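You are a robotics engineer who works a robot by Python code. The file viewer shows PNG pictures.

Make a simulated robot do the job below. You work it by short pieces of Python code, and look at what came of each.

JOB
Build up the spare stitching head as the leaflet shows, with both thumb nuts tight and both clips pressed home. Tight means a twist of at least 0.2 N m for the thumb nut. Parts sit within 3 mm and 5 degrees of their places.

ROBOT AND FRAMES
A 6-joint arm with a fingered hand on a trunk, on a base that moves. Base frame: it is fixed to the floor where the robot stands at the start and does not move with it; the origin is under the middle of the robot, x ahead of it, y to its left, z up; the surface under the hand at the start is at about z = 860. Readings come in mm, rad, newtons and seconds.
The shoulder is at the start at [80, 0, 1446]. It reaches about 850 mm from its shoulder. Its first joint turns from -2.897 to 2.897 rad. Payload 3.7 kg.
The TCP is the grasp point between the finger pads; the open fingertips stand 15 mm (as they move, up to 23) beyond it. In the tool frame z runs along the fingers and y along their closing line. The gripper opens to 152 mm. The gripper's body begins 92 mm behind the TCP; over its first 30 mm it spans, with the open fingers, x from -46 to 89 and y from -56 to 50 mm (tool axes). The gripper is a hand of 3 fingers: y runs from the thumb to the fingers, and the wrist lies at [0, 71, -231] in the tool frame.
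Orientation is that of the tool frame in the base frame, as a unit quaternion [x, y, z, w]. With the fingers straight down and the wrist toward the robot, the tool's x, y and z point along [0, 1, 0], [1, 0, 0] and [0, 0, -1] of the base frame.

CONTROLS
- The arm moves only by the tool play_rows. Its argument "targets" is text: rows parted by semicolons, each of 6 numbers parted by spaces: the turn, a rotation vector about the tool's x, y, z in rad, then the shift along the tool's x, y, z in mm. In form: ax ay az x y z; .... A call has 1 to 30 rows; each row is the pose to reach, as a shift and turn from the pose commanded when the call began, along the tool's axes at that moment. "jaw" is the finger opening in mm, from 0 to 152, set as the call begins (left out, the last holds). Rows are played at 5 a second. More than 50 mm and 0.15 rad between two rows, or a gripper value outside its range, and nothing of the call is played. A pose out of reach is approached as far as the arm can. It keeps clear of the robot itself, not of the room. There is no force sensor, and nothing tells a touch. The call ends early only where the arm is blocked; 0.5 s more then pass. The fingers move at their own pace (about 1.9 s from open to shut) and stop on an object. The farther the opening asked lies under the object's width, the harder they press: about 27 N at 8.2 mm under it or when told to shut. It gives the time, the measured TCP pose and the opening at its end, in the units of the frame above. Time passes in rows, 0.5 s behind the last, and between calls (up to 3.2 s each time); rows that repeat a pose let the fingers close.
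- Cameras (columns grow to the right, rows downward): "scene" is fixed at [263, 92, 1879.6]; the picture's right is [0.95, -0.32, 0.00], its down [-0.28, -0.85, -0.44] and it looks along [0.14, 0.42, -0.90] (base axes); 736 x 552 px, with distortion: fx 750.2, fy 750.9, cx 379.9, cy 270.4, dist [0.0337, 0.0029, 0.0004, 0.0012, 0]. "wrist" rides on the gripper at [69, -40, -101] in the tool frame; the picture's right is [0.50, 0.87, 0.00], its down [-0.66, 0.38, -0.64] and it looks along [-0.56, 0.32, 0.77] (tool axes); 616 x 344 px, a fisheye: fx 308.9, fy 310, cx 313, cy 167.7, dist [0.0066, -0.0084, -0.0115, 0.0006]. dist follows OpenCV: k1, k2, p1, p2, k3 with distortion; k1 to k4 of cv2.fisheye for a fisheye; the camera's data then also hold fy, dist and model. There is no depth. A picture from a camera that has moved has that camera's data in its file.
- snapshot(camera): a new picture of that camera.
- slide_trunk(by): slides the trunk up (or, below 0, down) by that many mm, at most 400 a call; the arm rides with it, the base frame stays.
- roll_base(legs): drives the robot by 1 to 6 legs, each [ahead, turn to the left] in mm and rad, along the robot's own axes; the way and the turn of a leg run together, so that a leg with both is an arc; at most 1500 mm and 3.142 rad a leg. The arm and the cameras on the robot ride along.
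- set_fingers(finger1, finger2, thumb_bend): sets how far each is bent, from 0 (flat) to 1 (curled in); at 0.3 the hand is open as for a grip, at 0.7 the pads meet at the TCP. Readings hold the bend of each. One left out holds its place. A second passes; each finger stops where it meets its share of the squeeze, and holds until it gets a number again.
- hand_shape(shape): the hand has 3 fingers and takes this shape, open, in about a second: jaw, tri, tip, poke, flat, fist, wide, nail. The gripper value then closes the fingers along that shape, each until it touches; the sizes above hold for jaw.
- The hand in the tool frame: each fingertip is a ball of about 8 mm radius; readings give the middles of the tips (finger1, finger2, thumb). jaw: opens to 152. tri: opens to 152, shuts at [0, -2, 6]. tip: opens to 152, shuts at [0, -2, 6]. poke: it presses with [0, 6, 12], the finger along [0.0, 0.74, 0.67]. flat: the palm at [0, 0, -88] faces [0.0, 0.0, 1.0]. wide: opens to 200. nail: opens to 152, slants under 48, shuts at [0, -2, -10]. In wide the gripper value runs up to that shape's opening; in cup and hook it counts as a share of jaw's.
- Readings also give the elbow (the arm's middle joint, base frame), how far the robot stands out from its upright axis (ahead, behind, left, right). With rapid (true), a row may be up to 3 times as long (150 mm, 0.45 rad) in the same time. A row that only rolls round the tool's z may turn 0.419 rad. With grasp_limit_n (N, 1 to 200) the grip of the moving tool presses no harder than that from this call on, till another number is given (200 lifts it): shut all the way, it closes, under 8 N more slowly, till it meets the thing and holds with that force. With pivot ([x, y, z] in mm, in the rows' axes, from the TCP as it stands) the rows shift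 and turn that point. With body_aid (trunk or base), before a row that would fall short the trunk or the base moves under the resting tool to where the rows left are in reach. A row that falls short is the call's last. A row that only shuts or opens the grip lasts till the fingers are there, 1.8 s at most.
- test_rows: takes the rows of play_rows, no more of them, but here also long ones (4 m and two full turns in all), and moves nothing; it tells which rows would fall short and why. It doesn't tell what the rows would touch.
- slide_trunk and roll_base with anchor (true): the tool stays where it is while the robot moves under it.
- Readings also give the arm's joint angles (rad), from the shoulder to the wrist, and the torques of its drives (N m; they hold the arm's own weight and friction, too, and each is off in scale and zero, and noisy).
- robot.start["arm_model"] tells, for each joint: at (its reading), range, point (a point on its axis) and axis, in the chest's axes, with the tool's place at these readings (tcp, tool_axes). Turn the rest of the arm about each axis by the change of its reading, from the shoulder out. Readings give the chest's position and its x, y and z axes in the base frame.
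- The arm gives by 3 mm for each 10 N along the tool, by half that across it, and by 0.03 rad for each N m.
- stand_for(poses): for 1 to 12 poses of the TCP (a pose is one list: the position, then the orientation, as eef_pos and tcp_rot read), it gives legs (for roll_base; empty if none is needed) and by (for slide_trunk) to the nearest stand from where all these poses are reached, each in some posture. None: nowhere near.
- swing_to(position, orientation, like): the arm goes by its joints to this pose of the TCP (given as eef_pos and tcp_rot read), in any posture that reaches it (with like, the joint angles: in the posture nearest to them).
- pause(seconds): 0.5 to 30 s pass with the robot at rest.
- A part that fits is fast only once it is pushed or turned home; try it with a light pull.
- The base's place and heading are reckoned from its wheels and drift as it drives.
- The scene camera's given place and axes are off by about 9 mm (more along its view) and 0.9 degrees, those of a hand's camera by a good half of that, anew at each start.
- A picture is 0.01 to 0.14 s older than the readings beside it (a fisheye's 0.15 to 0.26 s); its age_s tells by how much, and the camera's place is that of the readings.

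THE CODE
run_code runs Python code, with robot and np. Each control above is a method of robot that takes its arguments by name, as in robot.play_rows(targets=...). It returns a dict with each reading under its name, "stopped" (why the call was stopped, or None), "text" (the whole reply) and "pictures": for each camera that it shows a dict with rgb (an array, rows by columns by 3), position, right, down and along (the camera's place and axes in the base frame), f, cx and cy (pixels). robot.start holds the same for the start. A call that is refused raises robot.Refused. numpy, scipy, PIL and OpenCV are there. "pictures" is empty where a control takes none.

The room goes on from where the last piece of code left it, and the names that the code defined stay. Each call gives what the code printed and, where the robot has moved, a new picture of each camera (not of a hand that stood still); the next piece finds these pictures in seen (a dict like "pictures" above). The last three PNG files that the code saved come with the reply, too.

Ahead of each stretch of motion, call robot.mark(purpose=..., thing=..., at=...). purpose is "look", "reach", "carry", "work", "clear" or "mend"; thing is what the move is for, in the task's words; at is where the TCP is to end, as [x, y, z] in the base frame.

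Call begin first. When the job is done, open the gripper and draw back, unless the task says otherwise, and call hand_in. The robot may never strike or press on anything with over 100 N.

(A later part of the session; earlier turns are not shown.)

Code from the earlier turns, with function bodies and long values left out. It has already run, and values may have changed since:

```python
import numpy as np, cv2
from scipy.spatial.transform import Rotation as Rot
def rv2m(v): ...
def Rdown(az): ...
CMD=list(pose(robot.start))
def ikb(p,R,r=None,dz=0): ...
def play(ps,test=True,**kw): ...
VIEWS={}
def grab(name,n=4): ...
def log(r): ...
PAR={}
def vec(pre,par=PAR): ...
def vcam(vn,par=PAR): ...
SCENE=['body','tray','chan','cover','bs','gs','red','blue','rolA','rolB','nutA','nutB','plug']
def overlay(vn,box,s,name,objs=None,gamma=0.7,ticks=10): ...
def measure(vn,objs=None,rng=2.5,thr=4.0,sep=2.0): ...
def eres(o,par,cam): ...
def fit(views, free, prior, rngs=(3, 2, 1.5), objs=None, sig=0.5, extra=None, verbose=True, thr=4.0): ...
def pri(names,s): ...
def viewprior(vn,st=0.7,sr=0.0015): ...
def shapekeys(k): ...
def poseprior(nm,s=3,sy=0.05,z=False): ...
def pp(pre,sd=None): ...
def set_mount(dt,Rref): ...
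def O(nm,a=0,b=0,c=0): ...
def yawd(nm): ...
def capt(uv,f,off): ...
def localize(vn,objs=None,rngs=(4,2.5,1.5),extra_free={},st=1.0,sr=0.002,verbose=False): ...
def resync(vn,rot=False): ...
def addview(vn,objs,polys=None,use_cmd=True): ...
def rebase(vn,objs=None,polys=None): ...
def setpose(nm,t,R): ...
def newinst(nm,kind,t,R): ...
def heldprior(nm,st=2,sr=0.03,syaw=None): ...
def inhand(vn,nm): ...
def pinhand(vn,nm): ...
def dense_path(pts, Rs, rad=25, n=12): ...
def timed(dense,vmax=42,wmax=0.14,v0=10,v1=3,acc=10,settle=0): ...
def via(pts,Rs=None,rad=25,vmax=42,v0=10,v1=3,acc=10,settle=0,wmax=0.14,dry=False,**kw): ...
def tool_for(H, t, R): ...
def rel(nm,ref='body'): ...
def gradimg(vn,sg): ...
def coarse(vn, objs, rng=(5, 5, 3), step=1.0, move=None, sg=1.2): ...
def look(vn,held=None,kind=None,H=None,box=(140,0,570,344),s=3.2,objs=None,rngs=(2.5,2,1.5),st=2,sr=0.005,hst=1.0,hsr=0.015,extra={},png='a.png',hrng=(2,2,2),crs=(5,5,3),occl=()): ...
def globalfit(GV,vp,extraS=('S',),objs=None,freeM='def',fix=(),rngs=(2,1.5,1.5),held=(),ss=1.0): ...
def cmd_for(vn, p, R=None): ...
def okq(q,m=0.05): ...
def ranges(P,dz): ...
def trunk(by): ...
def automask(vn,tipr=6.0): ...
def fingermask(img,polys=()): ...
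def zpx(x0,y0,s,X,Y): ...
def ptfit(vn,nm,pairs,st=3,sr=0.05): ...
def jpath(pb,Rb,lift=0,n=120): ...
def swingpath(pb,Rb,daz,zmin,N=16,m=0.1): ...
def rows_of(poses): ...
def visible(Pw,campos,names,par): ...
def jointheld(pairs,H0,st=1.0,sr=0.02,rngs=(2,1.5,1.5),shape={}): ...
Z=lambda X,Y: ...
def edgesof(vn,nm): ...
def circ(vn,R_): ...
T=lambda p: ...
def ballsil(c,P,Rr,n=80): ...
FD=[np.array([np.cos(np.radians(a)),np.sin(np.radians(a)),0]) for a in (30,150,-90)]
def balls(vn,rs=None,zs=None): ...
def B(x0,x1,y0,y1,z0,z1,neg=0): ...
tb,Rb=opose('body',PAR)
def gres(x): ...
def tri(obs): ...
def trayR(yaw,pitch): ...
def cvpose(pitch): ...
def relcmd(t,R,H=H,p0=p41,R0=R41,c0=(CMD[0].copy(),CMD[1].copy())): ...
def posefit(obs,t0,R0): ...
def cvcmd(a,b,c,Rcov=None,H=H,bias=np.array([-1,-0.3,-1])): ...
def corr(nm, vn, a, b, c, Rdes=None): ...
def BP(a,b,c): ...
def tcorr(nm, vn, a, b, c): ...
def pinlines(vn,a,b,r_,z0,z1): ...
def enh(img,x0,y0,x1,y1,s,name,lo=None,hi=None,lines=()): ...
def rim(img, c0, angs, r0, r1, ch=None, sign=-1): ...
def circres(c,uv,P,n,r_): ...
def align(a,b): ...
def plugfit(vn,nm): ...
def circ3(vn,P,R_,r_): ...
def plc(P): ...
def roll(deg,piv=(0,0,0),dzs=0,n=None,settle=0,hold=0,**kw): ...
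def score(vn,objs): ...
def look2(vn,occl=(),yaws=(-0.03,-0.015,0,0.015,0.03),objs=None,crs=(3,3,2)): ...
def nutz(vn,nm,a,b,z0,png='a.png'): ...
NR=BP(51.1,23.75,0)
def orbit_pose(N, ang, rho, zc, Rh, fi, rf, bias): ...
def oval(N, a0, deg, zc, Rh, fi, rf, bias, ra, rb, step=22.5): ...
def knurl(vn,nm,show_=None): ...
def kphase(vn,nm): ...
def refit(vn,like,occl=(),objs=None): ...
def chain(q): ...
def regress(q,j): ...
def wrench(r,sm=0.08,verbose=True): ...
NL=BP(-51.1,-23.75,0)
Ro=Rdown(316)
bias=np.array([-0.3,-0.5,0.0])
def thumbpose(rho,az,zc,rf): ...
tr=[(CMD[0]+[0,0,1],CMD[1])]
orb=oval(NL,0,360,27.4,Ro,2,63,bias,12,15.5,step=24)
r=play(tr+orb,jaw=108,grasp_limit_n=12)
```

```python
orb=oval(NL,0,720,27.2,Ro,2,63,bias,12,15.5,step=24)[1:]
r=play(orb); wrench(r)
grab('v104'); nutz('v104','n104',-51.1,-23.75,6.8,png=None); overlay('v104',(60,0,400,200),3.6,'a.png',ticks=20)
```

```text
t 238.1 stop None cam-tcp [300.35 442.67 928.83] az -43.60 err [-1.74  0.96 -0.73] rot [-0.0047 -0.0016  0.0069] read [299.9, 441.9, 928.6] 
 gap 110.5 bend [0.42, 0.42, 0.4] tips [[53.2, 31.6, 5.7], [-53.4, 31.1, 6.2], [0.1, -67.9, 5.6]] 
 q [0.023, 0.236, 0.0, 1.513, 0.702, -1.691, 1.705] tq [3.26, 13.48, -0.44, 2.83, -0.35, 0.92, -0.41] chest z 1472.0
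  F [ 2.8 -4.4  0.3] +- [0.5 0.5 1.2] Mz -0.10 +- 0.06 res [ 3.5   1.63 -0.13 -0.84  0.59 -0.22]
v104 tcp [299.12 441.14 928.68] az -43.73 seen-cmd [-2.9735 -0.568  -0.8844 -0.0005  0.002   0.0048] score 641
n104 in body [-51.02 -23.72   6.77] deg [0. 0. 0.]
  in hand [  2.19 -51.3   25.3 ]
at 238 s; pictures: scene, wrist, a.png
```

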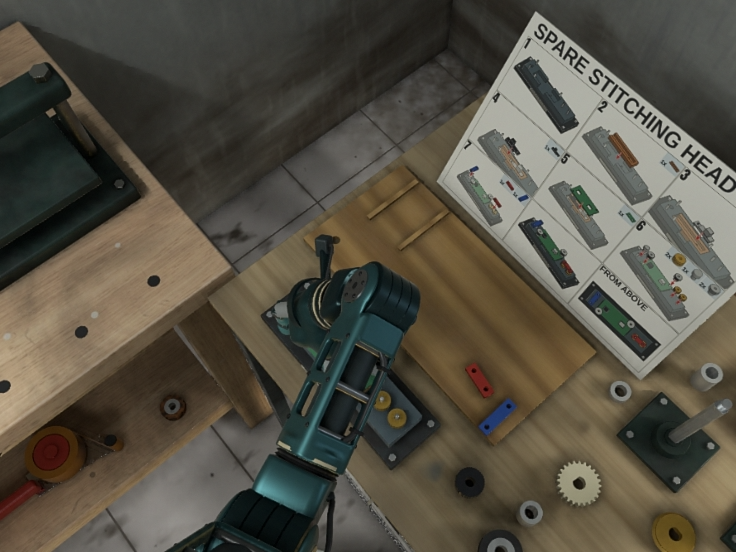

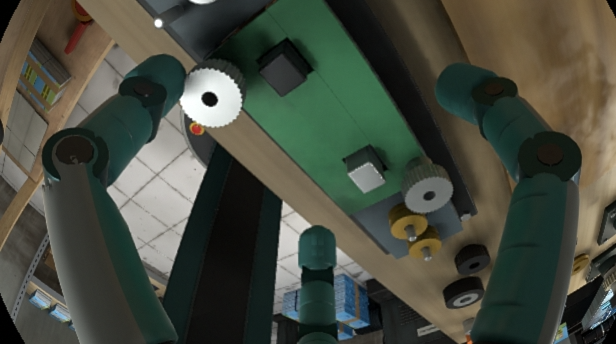

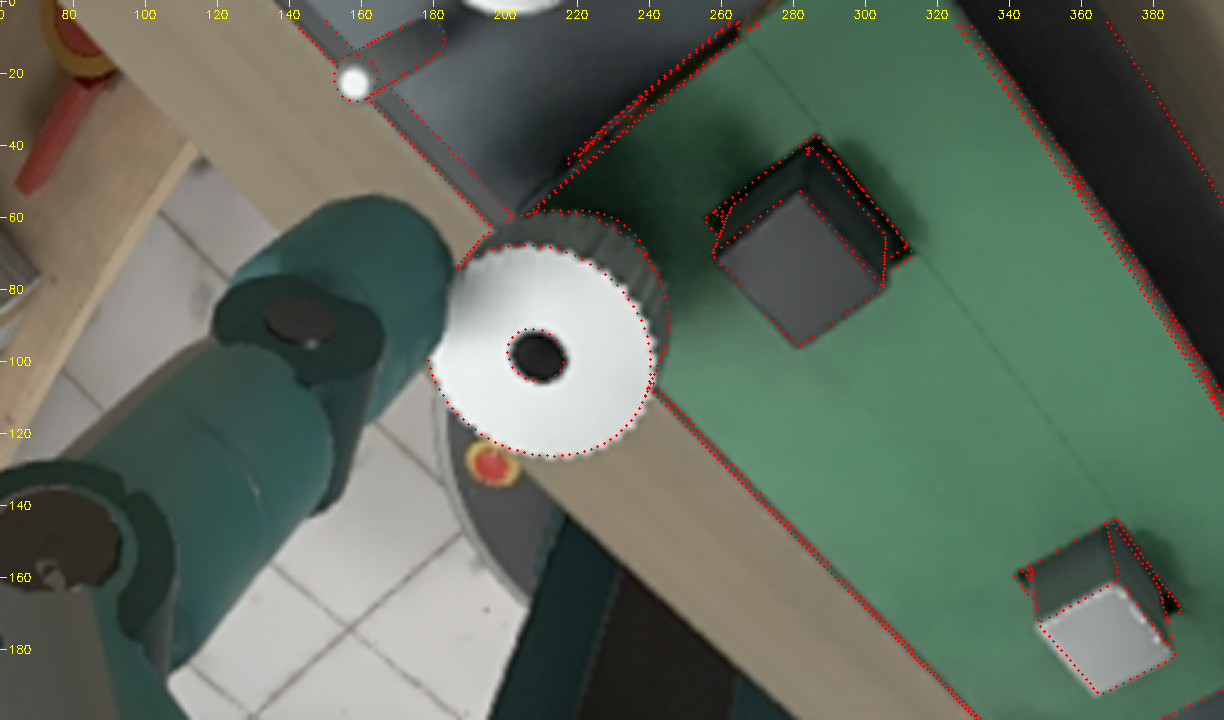

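```python
orb=oval(NL,0,360,26.9,Ro,2,63,bias,12,15.5,step=24)[1:]
r=play(orb); wrench(r)
grab('v105'); nutz('v105','n105',-51.1,-23.75,5.9,png=None); overlay('v105',(60,0,400,200),3.6,'a.png',ticks=20)
```

```text
t 241.6 stop None cam-tcp [300.75 443.52 928.52] az -43.56 err [-1.35  1.81 -0.75] rot [-0.003  -0.001   0.0077] read [300.5, 441.5, 929.4] 
 gap 110.1 bend [0.42, 0.42, 0.4] tips [[53.2, 31.6, 5.7], [-53.4, 31.1, 6.2], [-0.1, -68.5, 6.5]] 
 q [0.023, 0.237, 0.0, 1.51, 0.702, -1.688, 1.703] tq [3.46, 13.46, -0.45, 2.85, -0.5, 0.88, -0.41] chest z 1472.0
  F [ 2.7 -5.1  0.4] +- [0.5 0.5 1.2] Mz -0.10 +- 0.06 res [ 3.7   1.6  -0.1  -0.99  0.55 -0.22]
v105 tcp [299.09 441.9  928.17] az -43.69 seen-cmd [-3.0026  0.1912 -1.1012 -0.0019  0.0001  0.0054] score 650
n105 in body [-51.03 -23.72   6.  ] deg [0. 0. 0.]
  in hand [  1.69 -50.82  25.44]
at 242 s; pictures: scene, wrist, a.png
```

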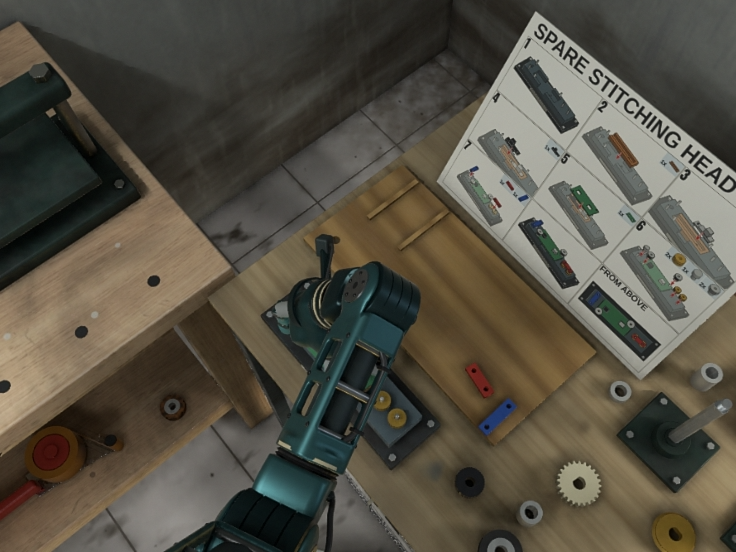

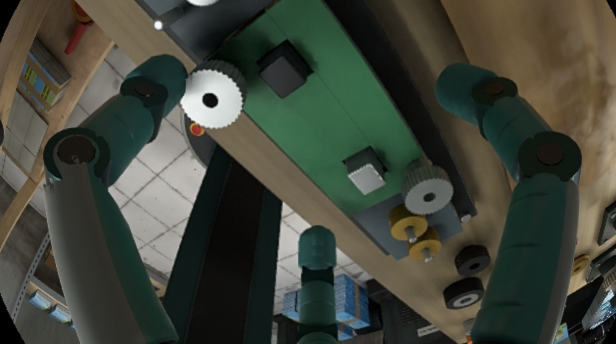

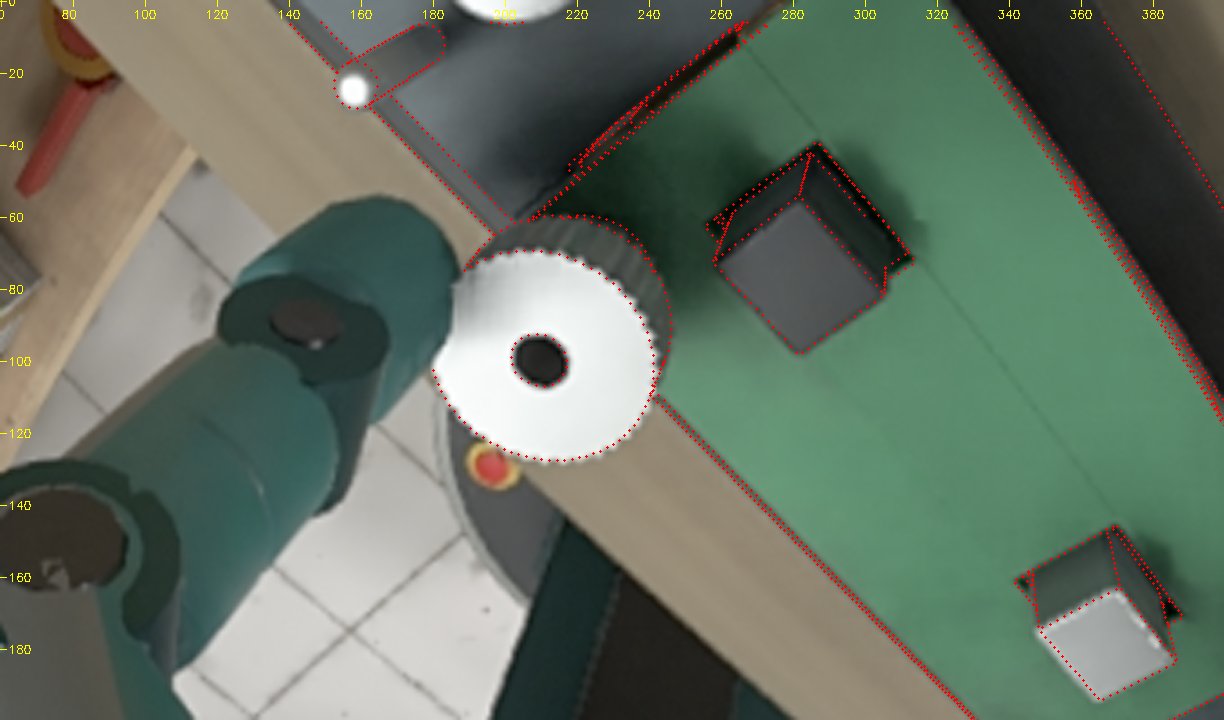

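```python
e1=Ro@FD[2]; e1[2]=0; e2=np.cross([0,0,1.],e1); orb=[]
for i in range(1,16):
    a=-np.radians(24*i); f=np.clip((24*i-264)/96,0,1)
    ra,rb=12+f*11,15.5+f*6.5
    orb.append((NL+[0,0,26.8]+e1*ra*np.cos(a)+e2*rb*np.sin(a)-Ro@(FD[2]*65.3+[0,0,5.7])-bias,Ro))
r=play(orb); w=wrench(r); assert np.linalg.norm(w[:3])<8
Rg=Rdown(352); PIVL=np.array([-0.2,0.9,0]); bias=np.array([-0.3,-0.5,0.1])
Pg=NL+[0,0,26.2+5.7]-Rg@PIVL-bias
robot.mark(purpose='reach',thing='thumb nut (second)',at=[float(x) for x in Pg])
p0=CMD[0].copy(); ps=[]
for f,g_,h in [(0.25,0.12,1.5),(0.55,0.33,3),(0.8,0.55,3.5),(0.95,0.76,3),(1,0.92,1.5),(1,1,0),(1,1,0)]:
    ps.append((p0+(Pg-p0)*f+[0,0,h],Rdown(316+36*g_)))
r=play(ps,jaw=33); wrench(r)
grab('v106'); nutz('v106','n106',-51.1,-23.75,5.4)
for b_ in balls('v106'): print((Rb.T@(b_-tb)).round(1))
```

```text
t 245.0 stop None cam-tcp [294.35 450.82 928.08] az -44.00 err [ 0.17  1.47 -1.09] rot [-0.0046 -0.0041 -0.0001] read [294.7, 450.5, 928.1] 
 gap 108.0 bend [0.42, 0.42, 0.41] tips [[53.2, 31.6, 5.7], [-53.4, 31.1, 6.2], [-0.1, -62.2, 6.7]] 
 q [-0.005, 0.237, 0.0, 1.51, 0.695, -1.667, 1.73] tq [0.12, 11.4, -0.45, 3.09, 0.55, 0.35, -0.24] chest z 1472.6
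  F [0.1 0.  0.1] +- [0.5 0.5 1.2] Mz 0.04 +- 0.06 res [ 0.36 -0.49  0.12  0.06  0.01 -0.05]
t 246.9 stop None cam-tcp [262.99 480.86 929.18] az -7.89 err [0.1  1.81 0.72] rot [-0.0032 -0.0048  0.0019] read [264.7, 477.9, 927.9] 
 gap 32.1 bend [0.65, 0.64, 0.61] tips [[17.1, 10.6, 4.8], [-17.8, 11.4, 4.8], [0.6, -22.0, 5.0]] 
 q [-0.131, 0.391, 0.0, 1.271, 0.661, -1.923, 1.279] tq [-0.24, 14.11, -0.39, 2.63, 0.67, 0.16, -0.27] chest z 1471.7
  F [0.2 0.8 0.1] +- [0.5 0.5 1.1] Mz 0.01 +- 0.06 res [-0.    0.27 -0.09  0.21  0.08 -0.08]
v106 tcp [262.44 479.17 926.82] az -7.79 seen-cmd [-0.4521  0.1175 -1.6503 -0.001  -0.0035  0.0037] score 666
n106 in body [-51.1  -23.67   5.66] deg [0. 0. 0.]
  in hand [-0.74  1.12 24.5 ]
[-63.3  -4.7  25.7]
[-28.9 -24.6  25.7]
[-64.8 -45.2  25.4]
at 247 s; pictures: scene, wrist, a.png
```

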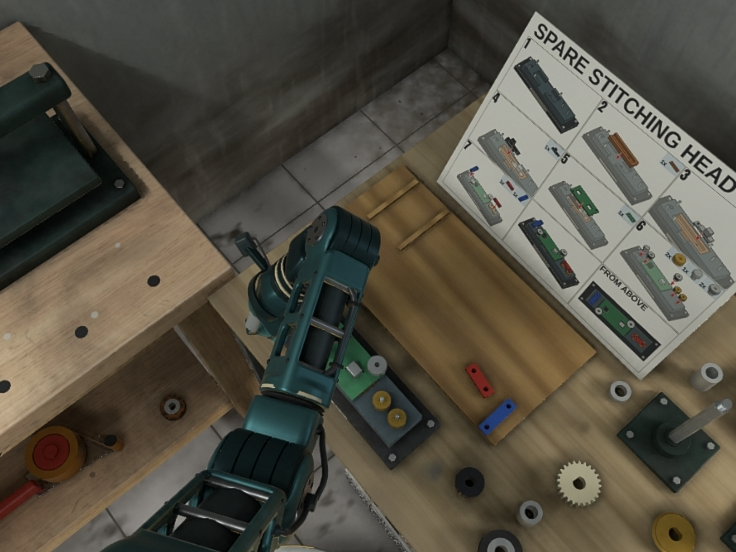

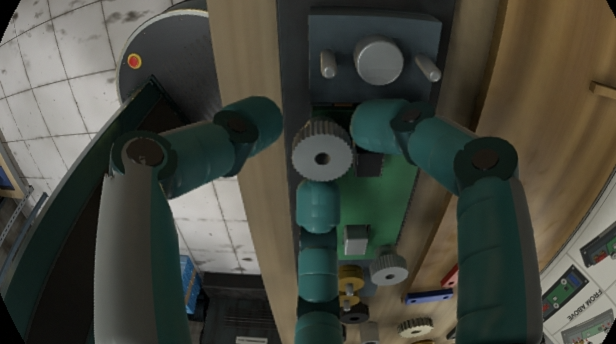

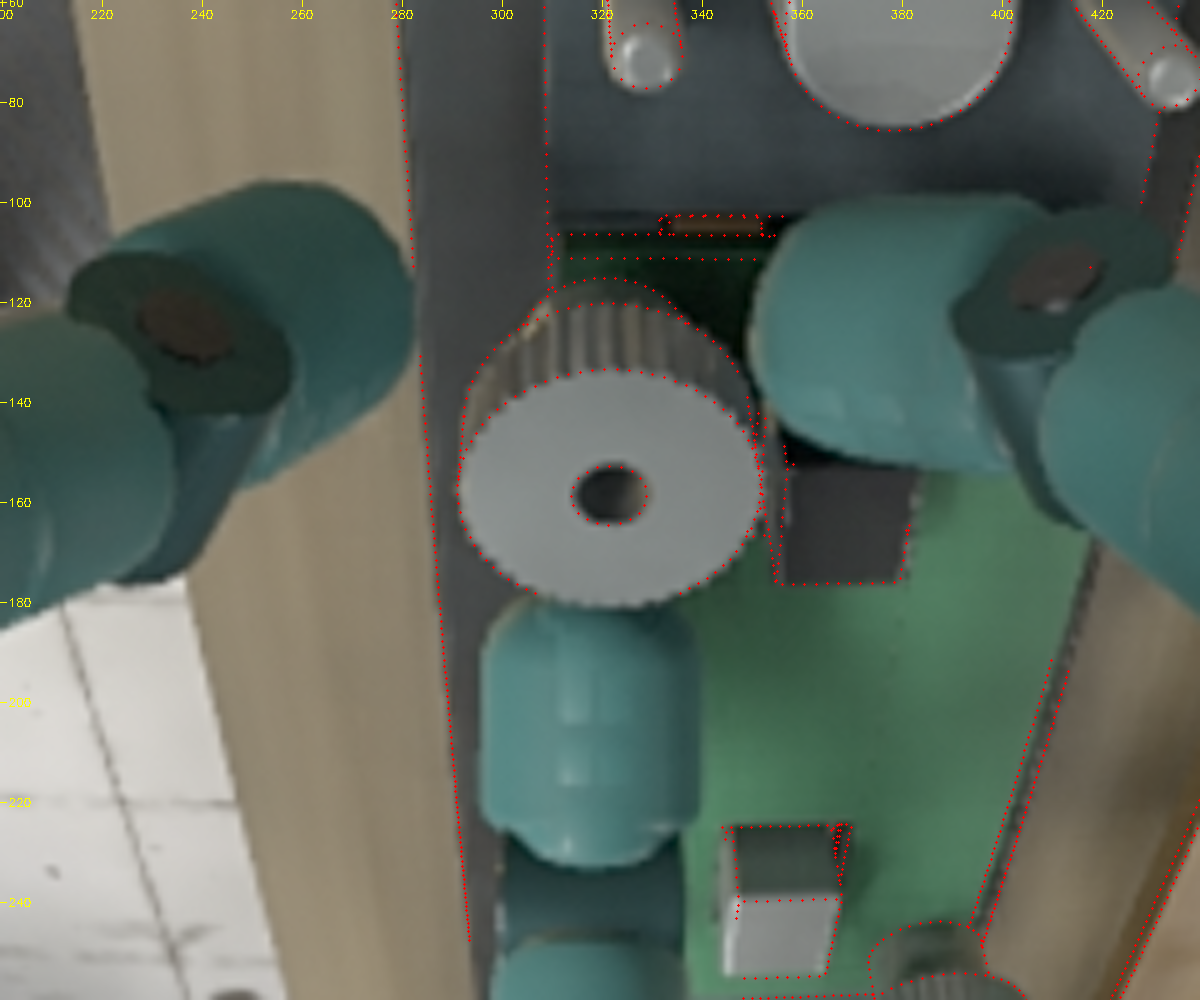

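```python
for dz0 in (-2,-1,0,1):
    addview('v106',SCENE+['n106']); PAR['#v106.c']=dz0
    pr=pri(['#v106.%s'%k for k in 'abc'],2); pr.update(pri(['#v106.%s'%k for k in 'de'],0.006)); pr.update(pri(['#v106.f'],0.03))
    fit(['v106'],list(pr),pr,rngs=(3,2,1.5,1.5),objs=SCENE,verbose=False); print(vec('#v106').round(4),score('v106',SCENE))
overlay('v106',(200,0,500,344),3.6,'a.png',ticks=20)
```

```text
[-0.4437  0.1222 -1.6473 -0.0011 -0.0034  0.0036] 664.5391673387232
[-0.4382  0.1167 -1.6399 -0.0011 -0.0033  0.0036] 663.9132530520039
[-0.4366  0.1139 -1.6374 -0.0011 -0.0033  0.0036] 664.0551011612105
[-0.4298  0.1101 -1.6294 -0.0011 -0.0032  0.0036] 663.9166636523458
at 247 s; pictures: a.png
```

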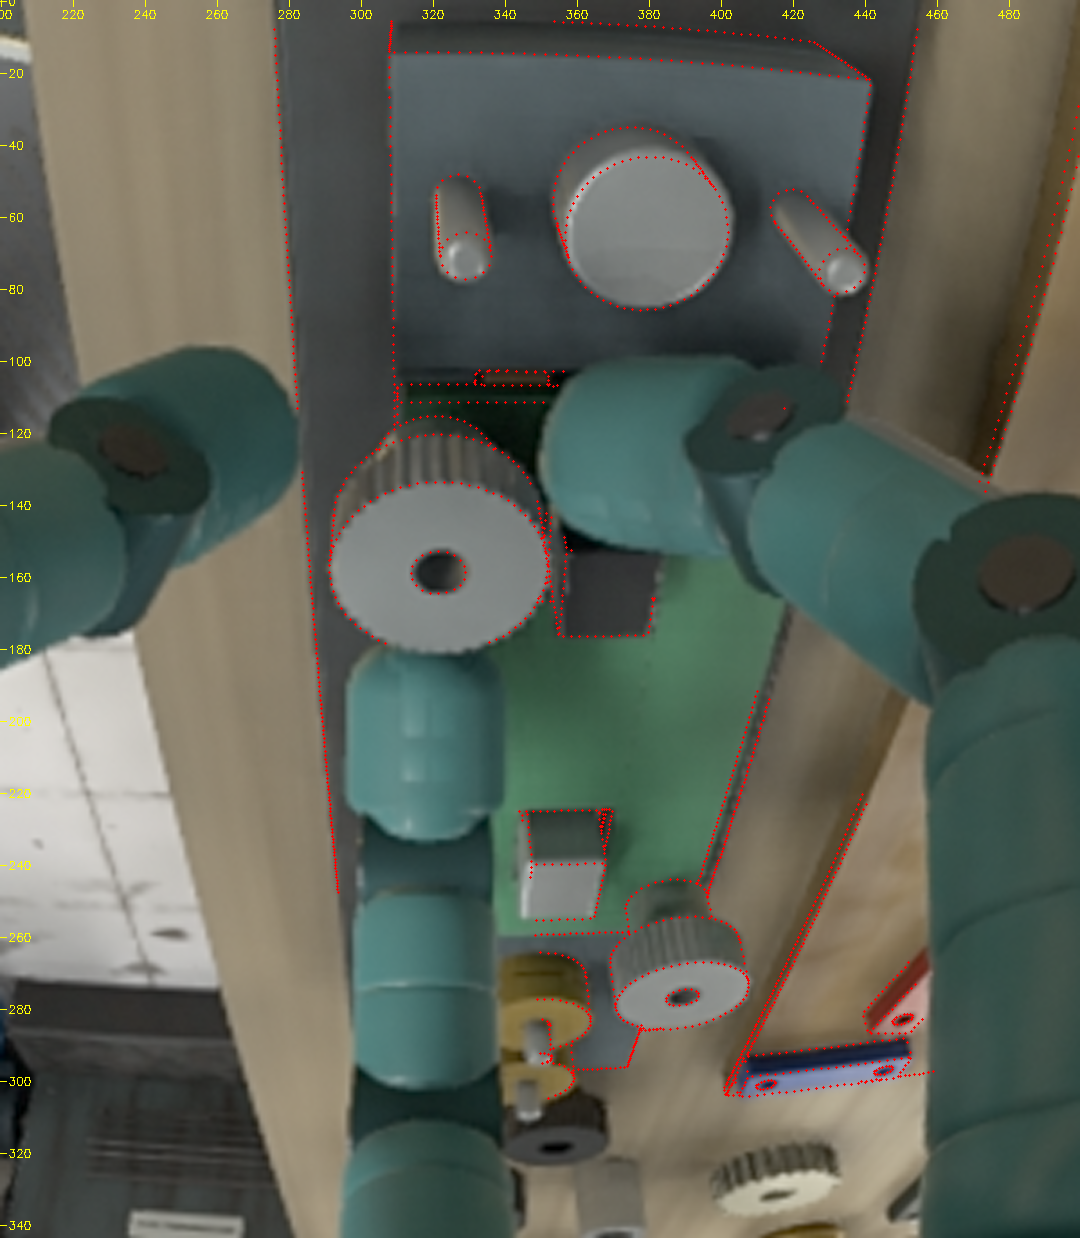

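```python
robot.mark(purpose='work',thing='thumb nut (second), tighten',at=[float(x) for x in CMD[0]+[0,0,1]])
r=play([(CMD[0]+[0.3,-0.3,0.9],CMD[1])])
r=roll(95,piv=PIVL,hold=1,settle=1,jaw=0,grasp_limit_n=16); wrench(r)
grab('v107'); nutz('v107','n107',-51.1,-23.75,5.3); kphase('v106','n106'); kphase('v107','n107')
for b_ in balls('v107'): print((Rb.T@(b_-tb)).round(1))
```

```text
t 247.3 stop None cam-tcp [264.32 479.91 928.8 ] az -8.01 err [ 1.13  1.15 -0.57] rot [-0.0031 -0.0056 -0.0001] read [262.5, 479.0, 929.3] 
 gap 33.4 bend [0.61, 0.61, 0.61] tips [[21.5, 13.3, 5.9], [-21.9, 13.1, 6.8], [-0.3, -25.4, 5.8]] 
 q [-0.131, 0.391, 0.0, 1.274, 0.663, -1.925, 1.283] tq [0.16, 13.29, -0.33, 2.58, 0.46, -0.02, -0.14] chest z 1471.8
t 250.0 stop None cam-tcp [266.43 479.89 928.65] az -102.78 err [ 1.98  0.63 -0.72] rot [-0.0022  0.0026  0.0039] read [265.1, 478.0, 928.6] 
 gap 21.5 bend [0.65, 0.65, 0.64] tips [[15.6, 8.4, 6.8], [-16.1, 8.9, 5.7], [0.0, -16.4, 5.9]] 
 q [-0.239, 0.105, 0.0, 1.686, 0.176, -1.117, 2.873] tq [-0.48, 10.57, -0.48, 4.1, 0.08, 1.02, 0.05] chest z 1471.8
  F [0.2 0.3 1.1] +- [0.7 0.5 1.5] Mz -0.32 +- 0.06 res [-0.24  0.09  0.67 -0.06  0.22  0.24]
v107 tcp [264.53 478.78 928.47] az -100.64 seen-cmd [ 0.0776 -0.4806 -0.8951 -0.0005  0.0034  0.0412] score 713
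n107 in body [-51.05 -23.75   5.19] deg [0. 0. 0.]
  in hand [-0.84  0.75 26.61]
v106 knurl phase 3.88 amp 2304 by sector [(4.3, 253), (3.2, 312), (3.4, 316), (3.3, 463), (3.0, 137), (3.4, 220), (4.9, 265), (4.7, 282), (4.7, 293)]
v107 knurl phase 3.89 amp 1490 by sector [(2.6, 580), (2.5, 278), (4.3, 89), (5.6, 385), (5.6, 204), (4.1, 54), (4.8, 239), (4.7, 170), (2.7, 177)]
[-33.3 -13.7  25.3]
[-52.5 -43.2  26.5]
[-66.8 -12.2  26.2]
at 250 s; pictures: scene, wrist, a.png
```

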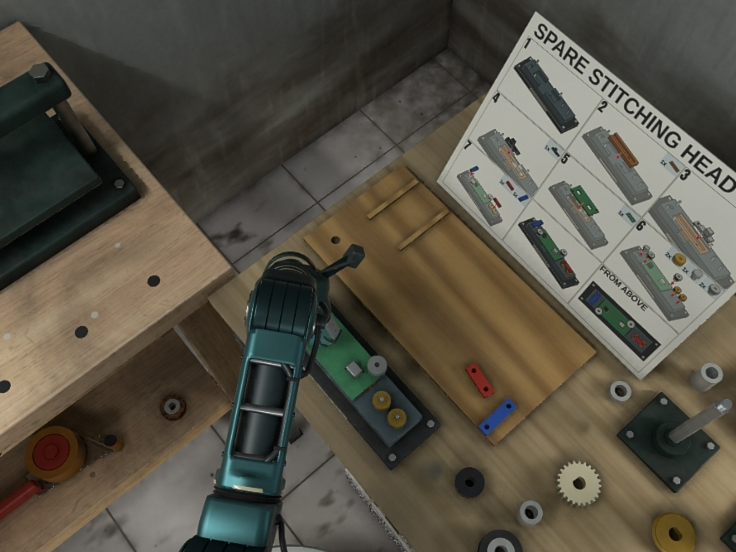

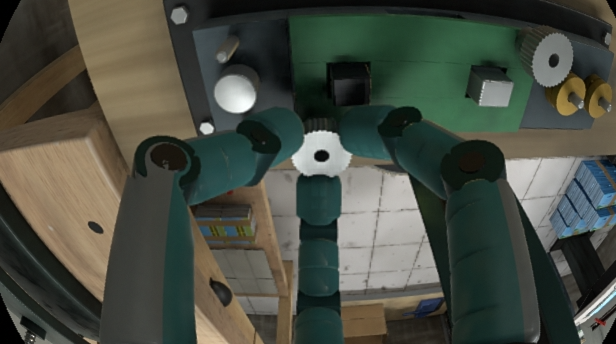

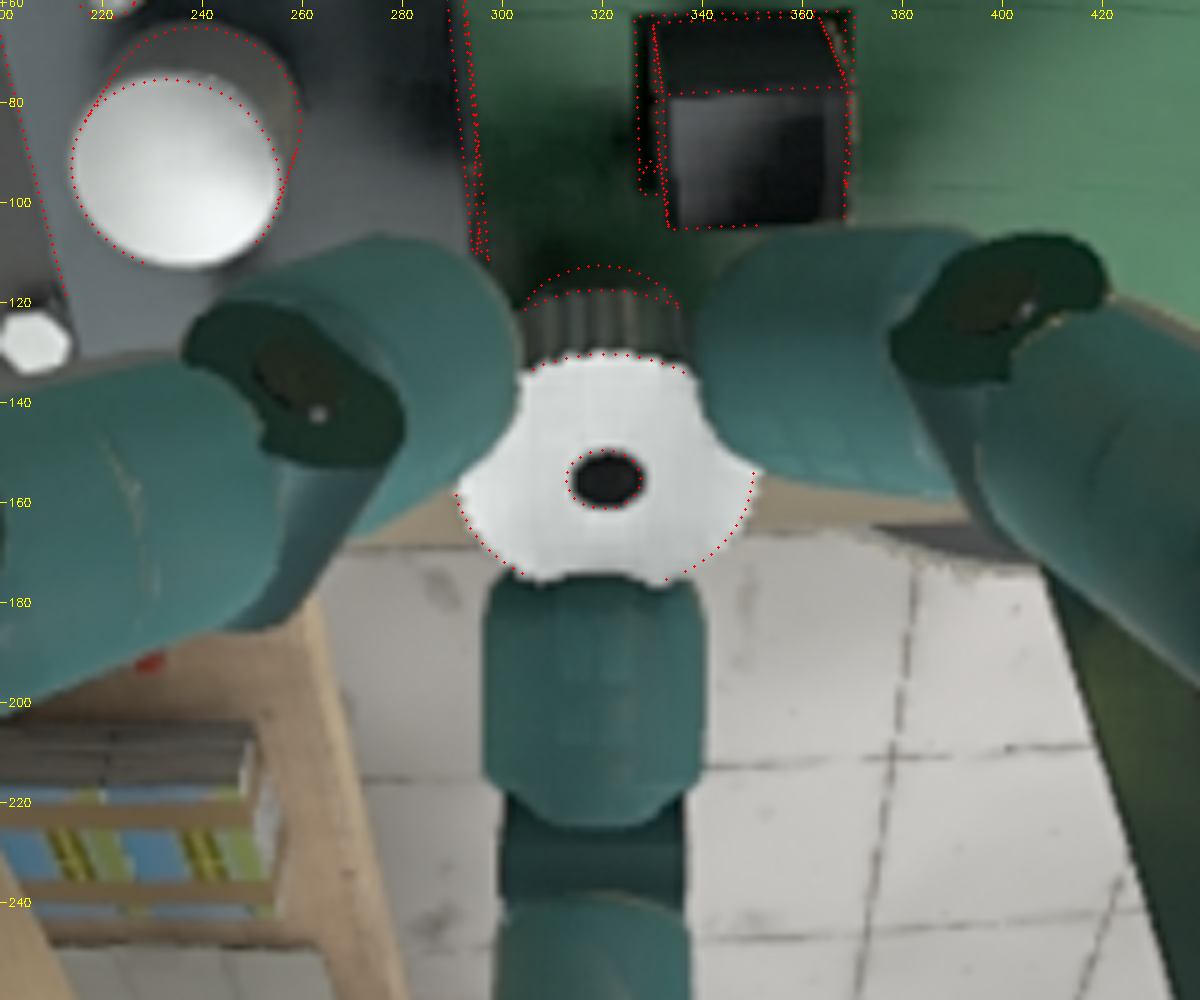

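```python
r=roll(-20,piv=PIVL,hold=1,n=2,jaw=33); wrench(r)
r=roll(20,piv=PIVL,hold=2,n=3,settle=2,jaw=0,grasp_limit_n=24); wrench(r)
grab('v108'); nutz('v108','n108',-51.1,-23.75,5.2); kphase('v108','n108')
```

```text
t 251.8 stop None cam-tcp [264.47 479.61 927.46] az -82.87 err [ 0.32  0.26 -1.91] rot [-0.0069 -0.0044  0.0023] read [264.6, 478.1, 928.5] 
 gap 31.3 bend [0.62, 0.61, 0.62] tips [[21.0, 11.5, 5.5], [-20.9, 12.3, 7.6], [-0.3, -24.7, 5.9]] 
 q [-0.182, 0.134, 0.0, 1.649, 0.422, -1.23, 2.456] tq [0.38, 11.06, -0.49, 2.92, 0.36, 0.57, -0.21] chest z 1471.7
  F [-0.3 -0.2  0. ] +- [0.6 0.5 1.4] Mz 0.06 +- 0.06 res [ 0.62  0.26 -0.43  0.07 -0.12 -0.01]
t 254.2 stop None cam-tcp [265.81 480.1  927.08] az -102.63 err [ 1.36  0.84 -2.29] rot [-0.0001 -0.0016  0.0065] read [266.0, 479.0, 928.0] 
 gap 21.0 bend [0.65, 0.65, 0.65] tips [[15.8, 9.3, 5.7], [-16.1, 8.8, 5.5], [-0.4, -15.9, 5.2]] 
 q [-0.243, 0.101, 0.0, 1.688, 0.176, -1.112, 2.869] tq [-0.02, 11.97, -0.45, 4.27, 0.17, 1.27, -0.04] chest z 1471.7
  F [1.3 0.5 1.8] +- [0.7 0.5 1.5] Mz -0.21 +- 0.06 res [0.22 1.57 0.85 0.03 0.47 0.15]
v108 tcp [264.31 479.12 927.77] az -102.89 seen-cmd [-0.1397 -0.1492 -1.5934  0.0036  0.003   0.002 ] score 659
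n108 in body [-51.05 -23.75   5.13] deg [0. 0. 0.]
  in hand [-0.51  1.16 25.97]
v108 knurl phase 8.95 amp 1624 by sector [(7.4, 567), (8.1, 160), (9.8, 192), (0.1, 488), (1.1, 223), (9.0, 213), (9.2, 324), (0.7, 60), (6.7, 173)]
at 254 s; pictures: scene, wrist, a.png
```

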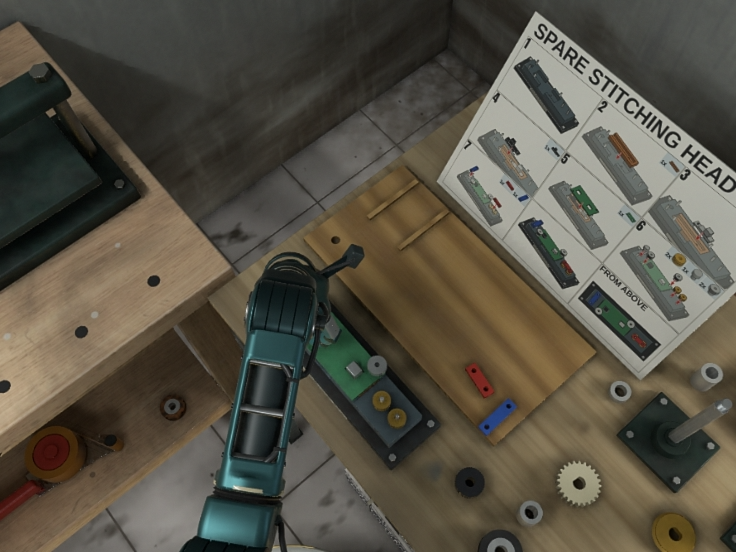

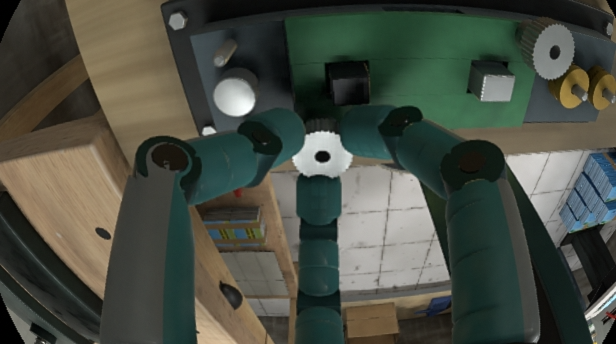

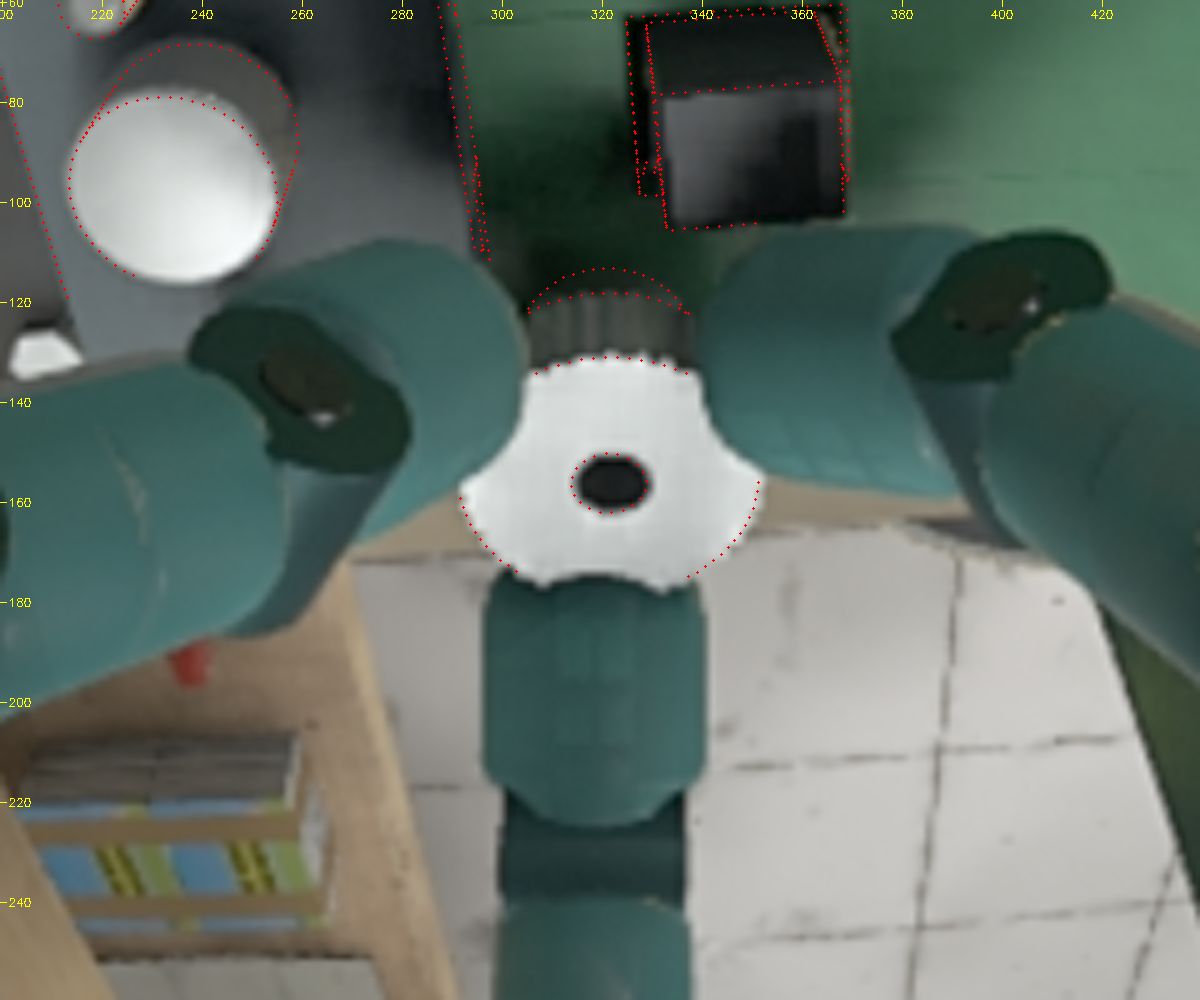

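```python
def rollz(fr,zs,deg,piv,**kw):
    a=np.radians(deg); piv=np.array(piv,float)
    rows='; '.join('0 0 %.4f 0 0 %.2f'%(a*x,z) for x,z in zip(fr,zs))
    t=robot.test_rows(targets=rows)['text']
    if 'would fall short' in t: print(t); raise RuntimeError('short')
    r=robot.play_rows(targets=rows,pivot=[float(x) for x in piv],**kw)
    Rn=CMD[1]@rv2m([0,0,a]); CMD[0]=CMD[0]+CMD[1]@piv-Rn@piv+CMD[1]@[0,0,zs[-1]]; CMD[1]=Rn
    return log(r)
r=rollz([0,.13,.33,.54,.75,.92,1,1],[-0.5,-1.5,-1.5,-1.5,-1,0.6,2.0,2.0],-95,PIVL,jaw=33); wrench(r)
grab('v109'); nutz('v109','n109',-51.1,-23.75,5.2); kphase('v109','n109')
for b_ in balls('v109'): print((Rb.T@(b_-tb)).round(1))
```

```text
t 257.0 stop None cam-tcp [264.35 478.93 926.91] az -7.80 err [ 1.16  0.18 -0.46] rot [-0.0039  0.0028  0.0035] read [263.9, 478.4, 927.7] 
 gap 33.0 bend [0.61, 0.61, 0.61] tips [[22.0, 12.5, 5.7], [-22.1, 13.3, 5.5], [0.1, -25.0, 6.7]] 
 q [-0.126, 0.393, 0.0, 1.262, 0.665, -1.923, 1.272] tq [-0.01, 13.28, -0.47, 2.67, 0.51, 0.13, -0.14] chest z 1471.7
  F [-0.1  0.2 -0.5] +- [0.5 0.5 1.1] Mz -0.08 +- 0.06 res [ 0.23 -0.6  -0.06  0.04  0.05  0.05]
v109 tcp [263.19 478.31 925.63] az -7.89 seen-cmd [ 0.0037 -0.4449 -1.7363 -0.0038  0.0029  0.002 ] score 677
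n109 in body [-51.1  -23.67   5.45] deg [0. 0. 0.]
  in hand [ 0.1   0.4  23.51]
v109 knurl phase 9.80 amp 2590 by sector [(9.9, 247), (9.1, 337), (9.1, 308), (9.2, 422), (9.3, 218), (9.6, 239), (0.4, 399), (0.9, 381), (0.5, 274)]
[-64.7   0.1  23.4]
[-23.2 -24.4  23.8]
[-65.3 -47.4  22.6]
at 257 s; pictures: scene, wrist, a.png
```

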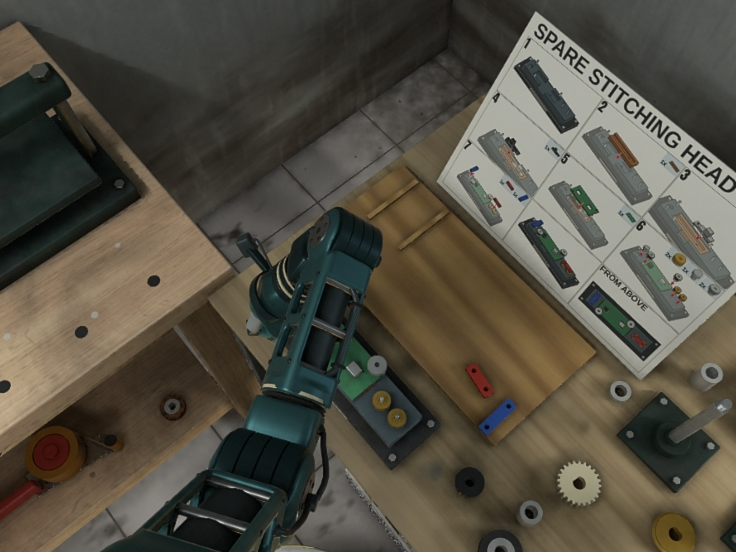

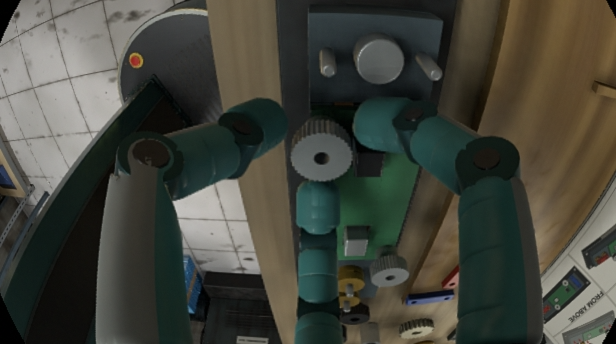

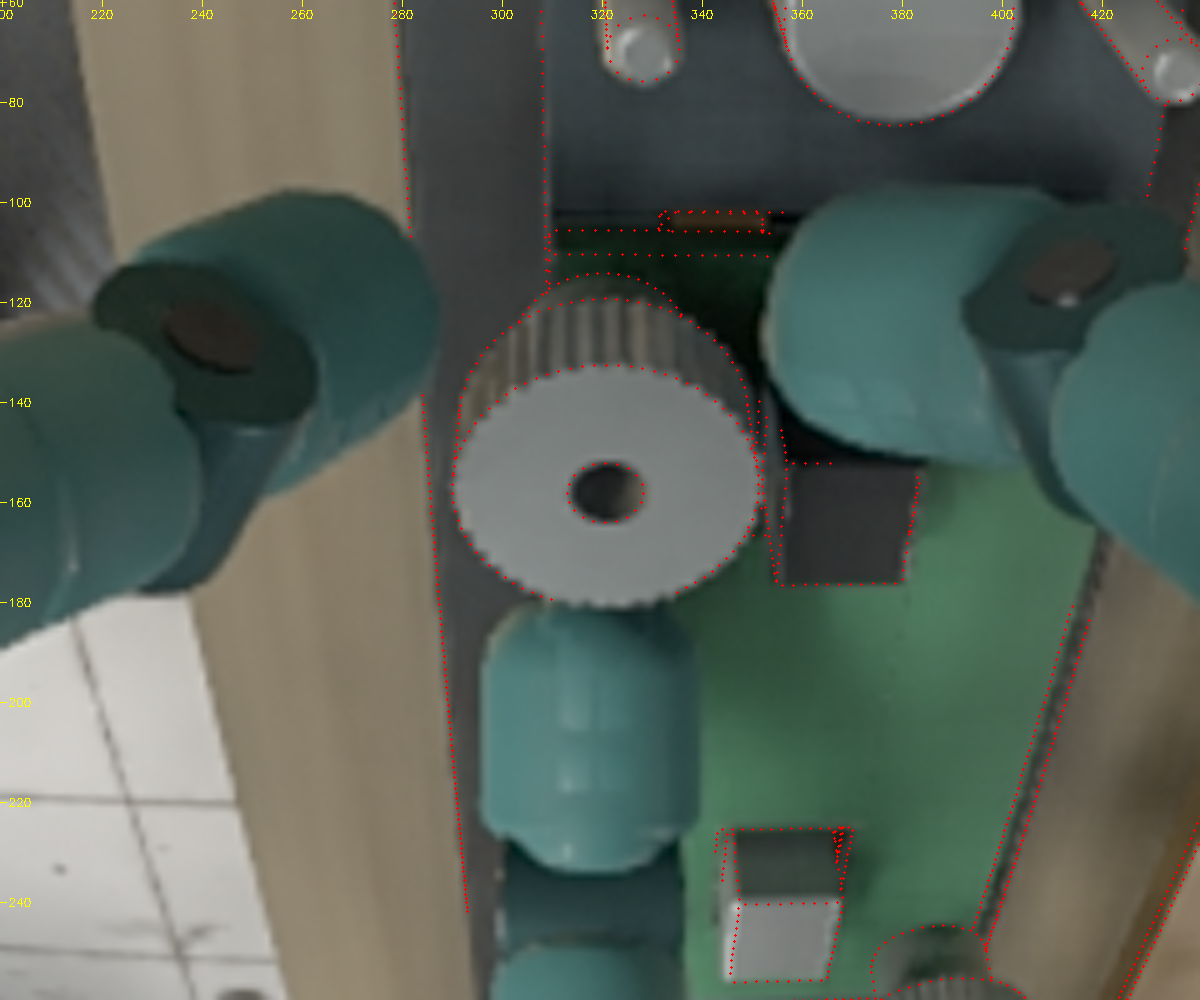

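```python
r=roll(25,piv=PIVL,hold=2,n=3,settle=1,jaw=0,grasp_limit_n=24); wrench(r)
grab('v110'); nutz('v110','n110',-51.1,-23.75,5.2); kphase('v110','n110')
for b_ in balls('v110'): print((Rb.T@(b_-tb)).round(1))
```

```text
t 259.5 stop None cam-tcp [265.   479.45 925.46] az -32.65 err [ 1.59  0.36 -1.91] rot [-0.0043  0.0029  0.006 ] read [265.0, 479.6, 925.2] 
 gap 21.6 bend [0.65, 0.65, 0.65] tips [[15.1, 8.7, 5.5], [-15.6, 8.6, 5.0], [0.3, -16.2, 4.9]] 
 q [-0.108, 0.298, 0.0, 1.408, 0.705, -1.698, 1.635] tq [-0.07, 14.55, -0.31, 4.4, 0.78, 0.27, 0.23] chest z 1471.7
  F [-1.2 -0.5  6.1] +- [0.5 0.5 1.2] Mz -0.38 +- 0.06 res [ 0.17  1.78  1.45  0.28 -0.01  0.42]
v110 tcp [263.21 478.71 924.9 ] az -32.77 seen-cmd [-0.2011 -0.379  -2.4674  0.      0.0026  0.004 ] score 653
n110 in body [-51.08 -23.71   5.75] deg [0. 0. 0.]
  in hand [-0.22  0.56 22.48]
v110 knurl phase 3.22 amp 1953 by sector [(4.1, 94), (2.4, 316), (2.6, 479), (1.6, 125), (3.0, 227), (3.3, 229), (4.0, 100), (4.4, 368), (3.8, 300)]
[-53.1  -4.1  23. ]
[-33.5 -32.6  23.5]
[-66.9 -34.2  23.7]
at 260 s; pictures: scene, wrist, a.png
```

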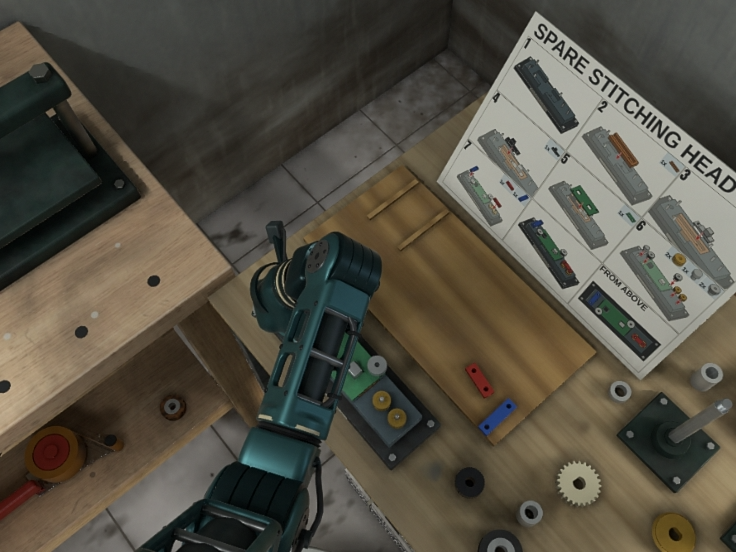

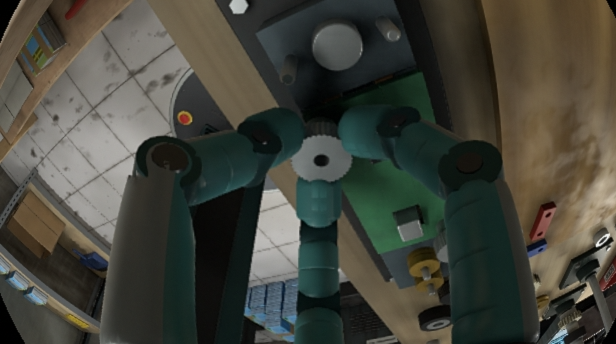

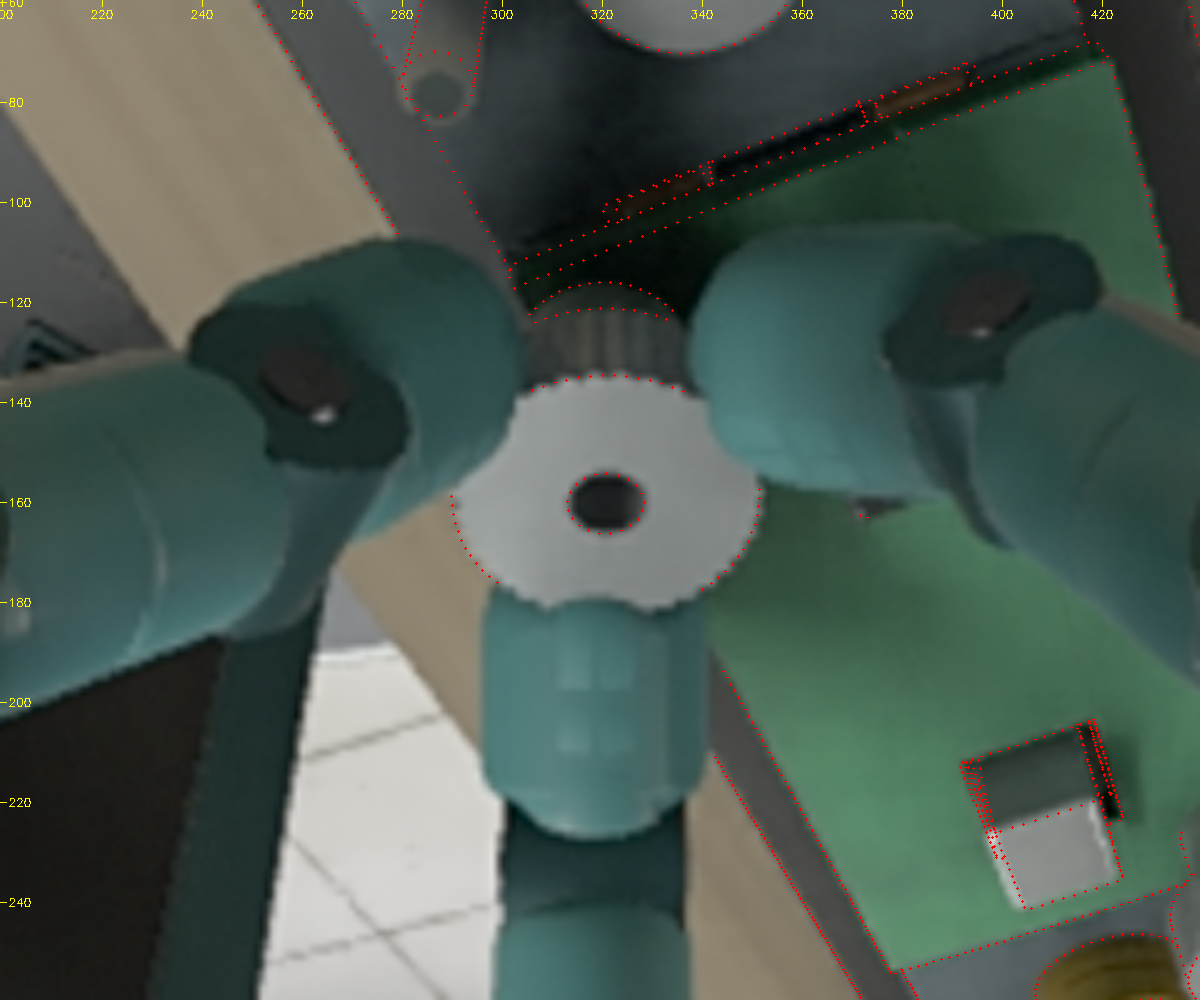

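```python
robot.mark(purpose='clear',thing='thumb nut (second)',at=[float(x) for x in CMD[0]])
r=play([(CMD[0],CMD[1])],jaw=33); wrench(r)
grab('v111'); nutz('v111','n111',-51.1,-23.75,5.2); kphase('v111','n111')
```

```text
t 261.5 stop None cam-tcp [264.65 480.   925.85] az -33.08 err [ 1.24  0.91 -1.51] rot [-0.0031  0.0016 -0.0013] read [265.0, 479.7, 925.7] 
 gap 33.5 bend [0.61, 0.62, 0.61] tips [[21.7, 12.1, 5.4], [-21.3, 12.0, 6.4], [0.4, -25.2, 6.1]] 
 q [-0.108, 0.298, 0.0, 1.41, 0.705, -1.695, 1.642] tq [-0.24, 12.71, -0.35, 2.61, 0.47, 0.33, -0.23] chest z 1471.7
  F [ 0.3  0.2 -1. ] +- [0.5 0.5 1.2] Mz 0.02 +- 0.06 res [-0.   -0.06 -0.34 -0.03  0.04 -0.04]
v111 tcp [263.14 478.66 926.69] az -33.14 seen-cmd [-0.2709 -0.4311 -0.673   0.0005  0.0017 -0.0024] score 667
n111 in body [-51.07 -23.71   5.77] deg [0. 0. 0.]
  in hand [-0.15  0.58 24.26]
v111 knurl phase 3.95 amp 3364 by sector [(3.7, 332), (3.5, 469), (3.9, 535), (3.9, 469), (3.9, 292), (4.3, 182), (4.6, 431), (4.0, 388), (4.0, 323)]
at 262 s; pictures: scene, wrist, a.png
```

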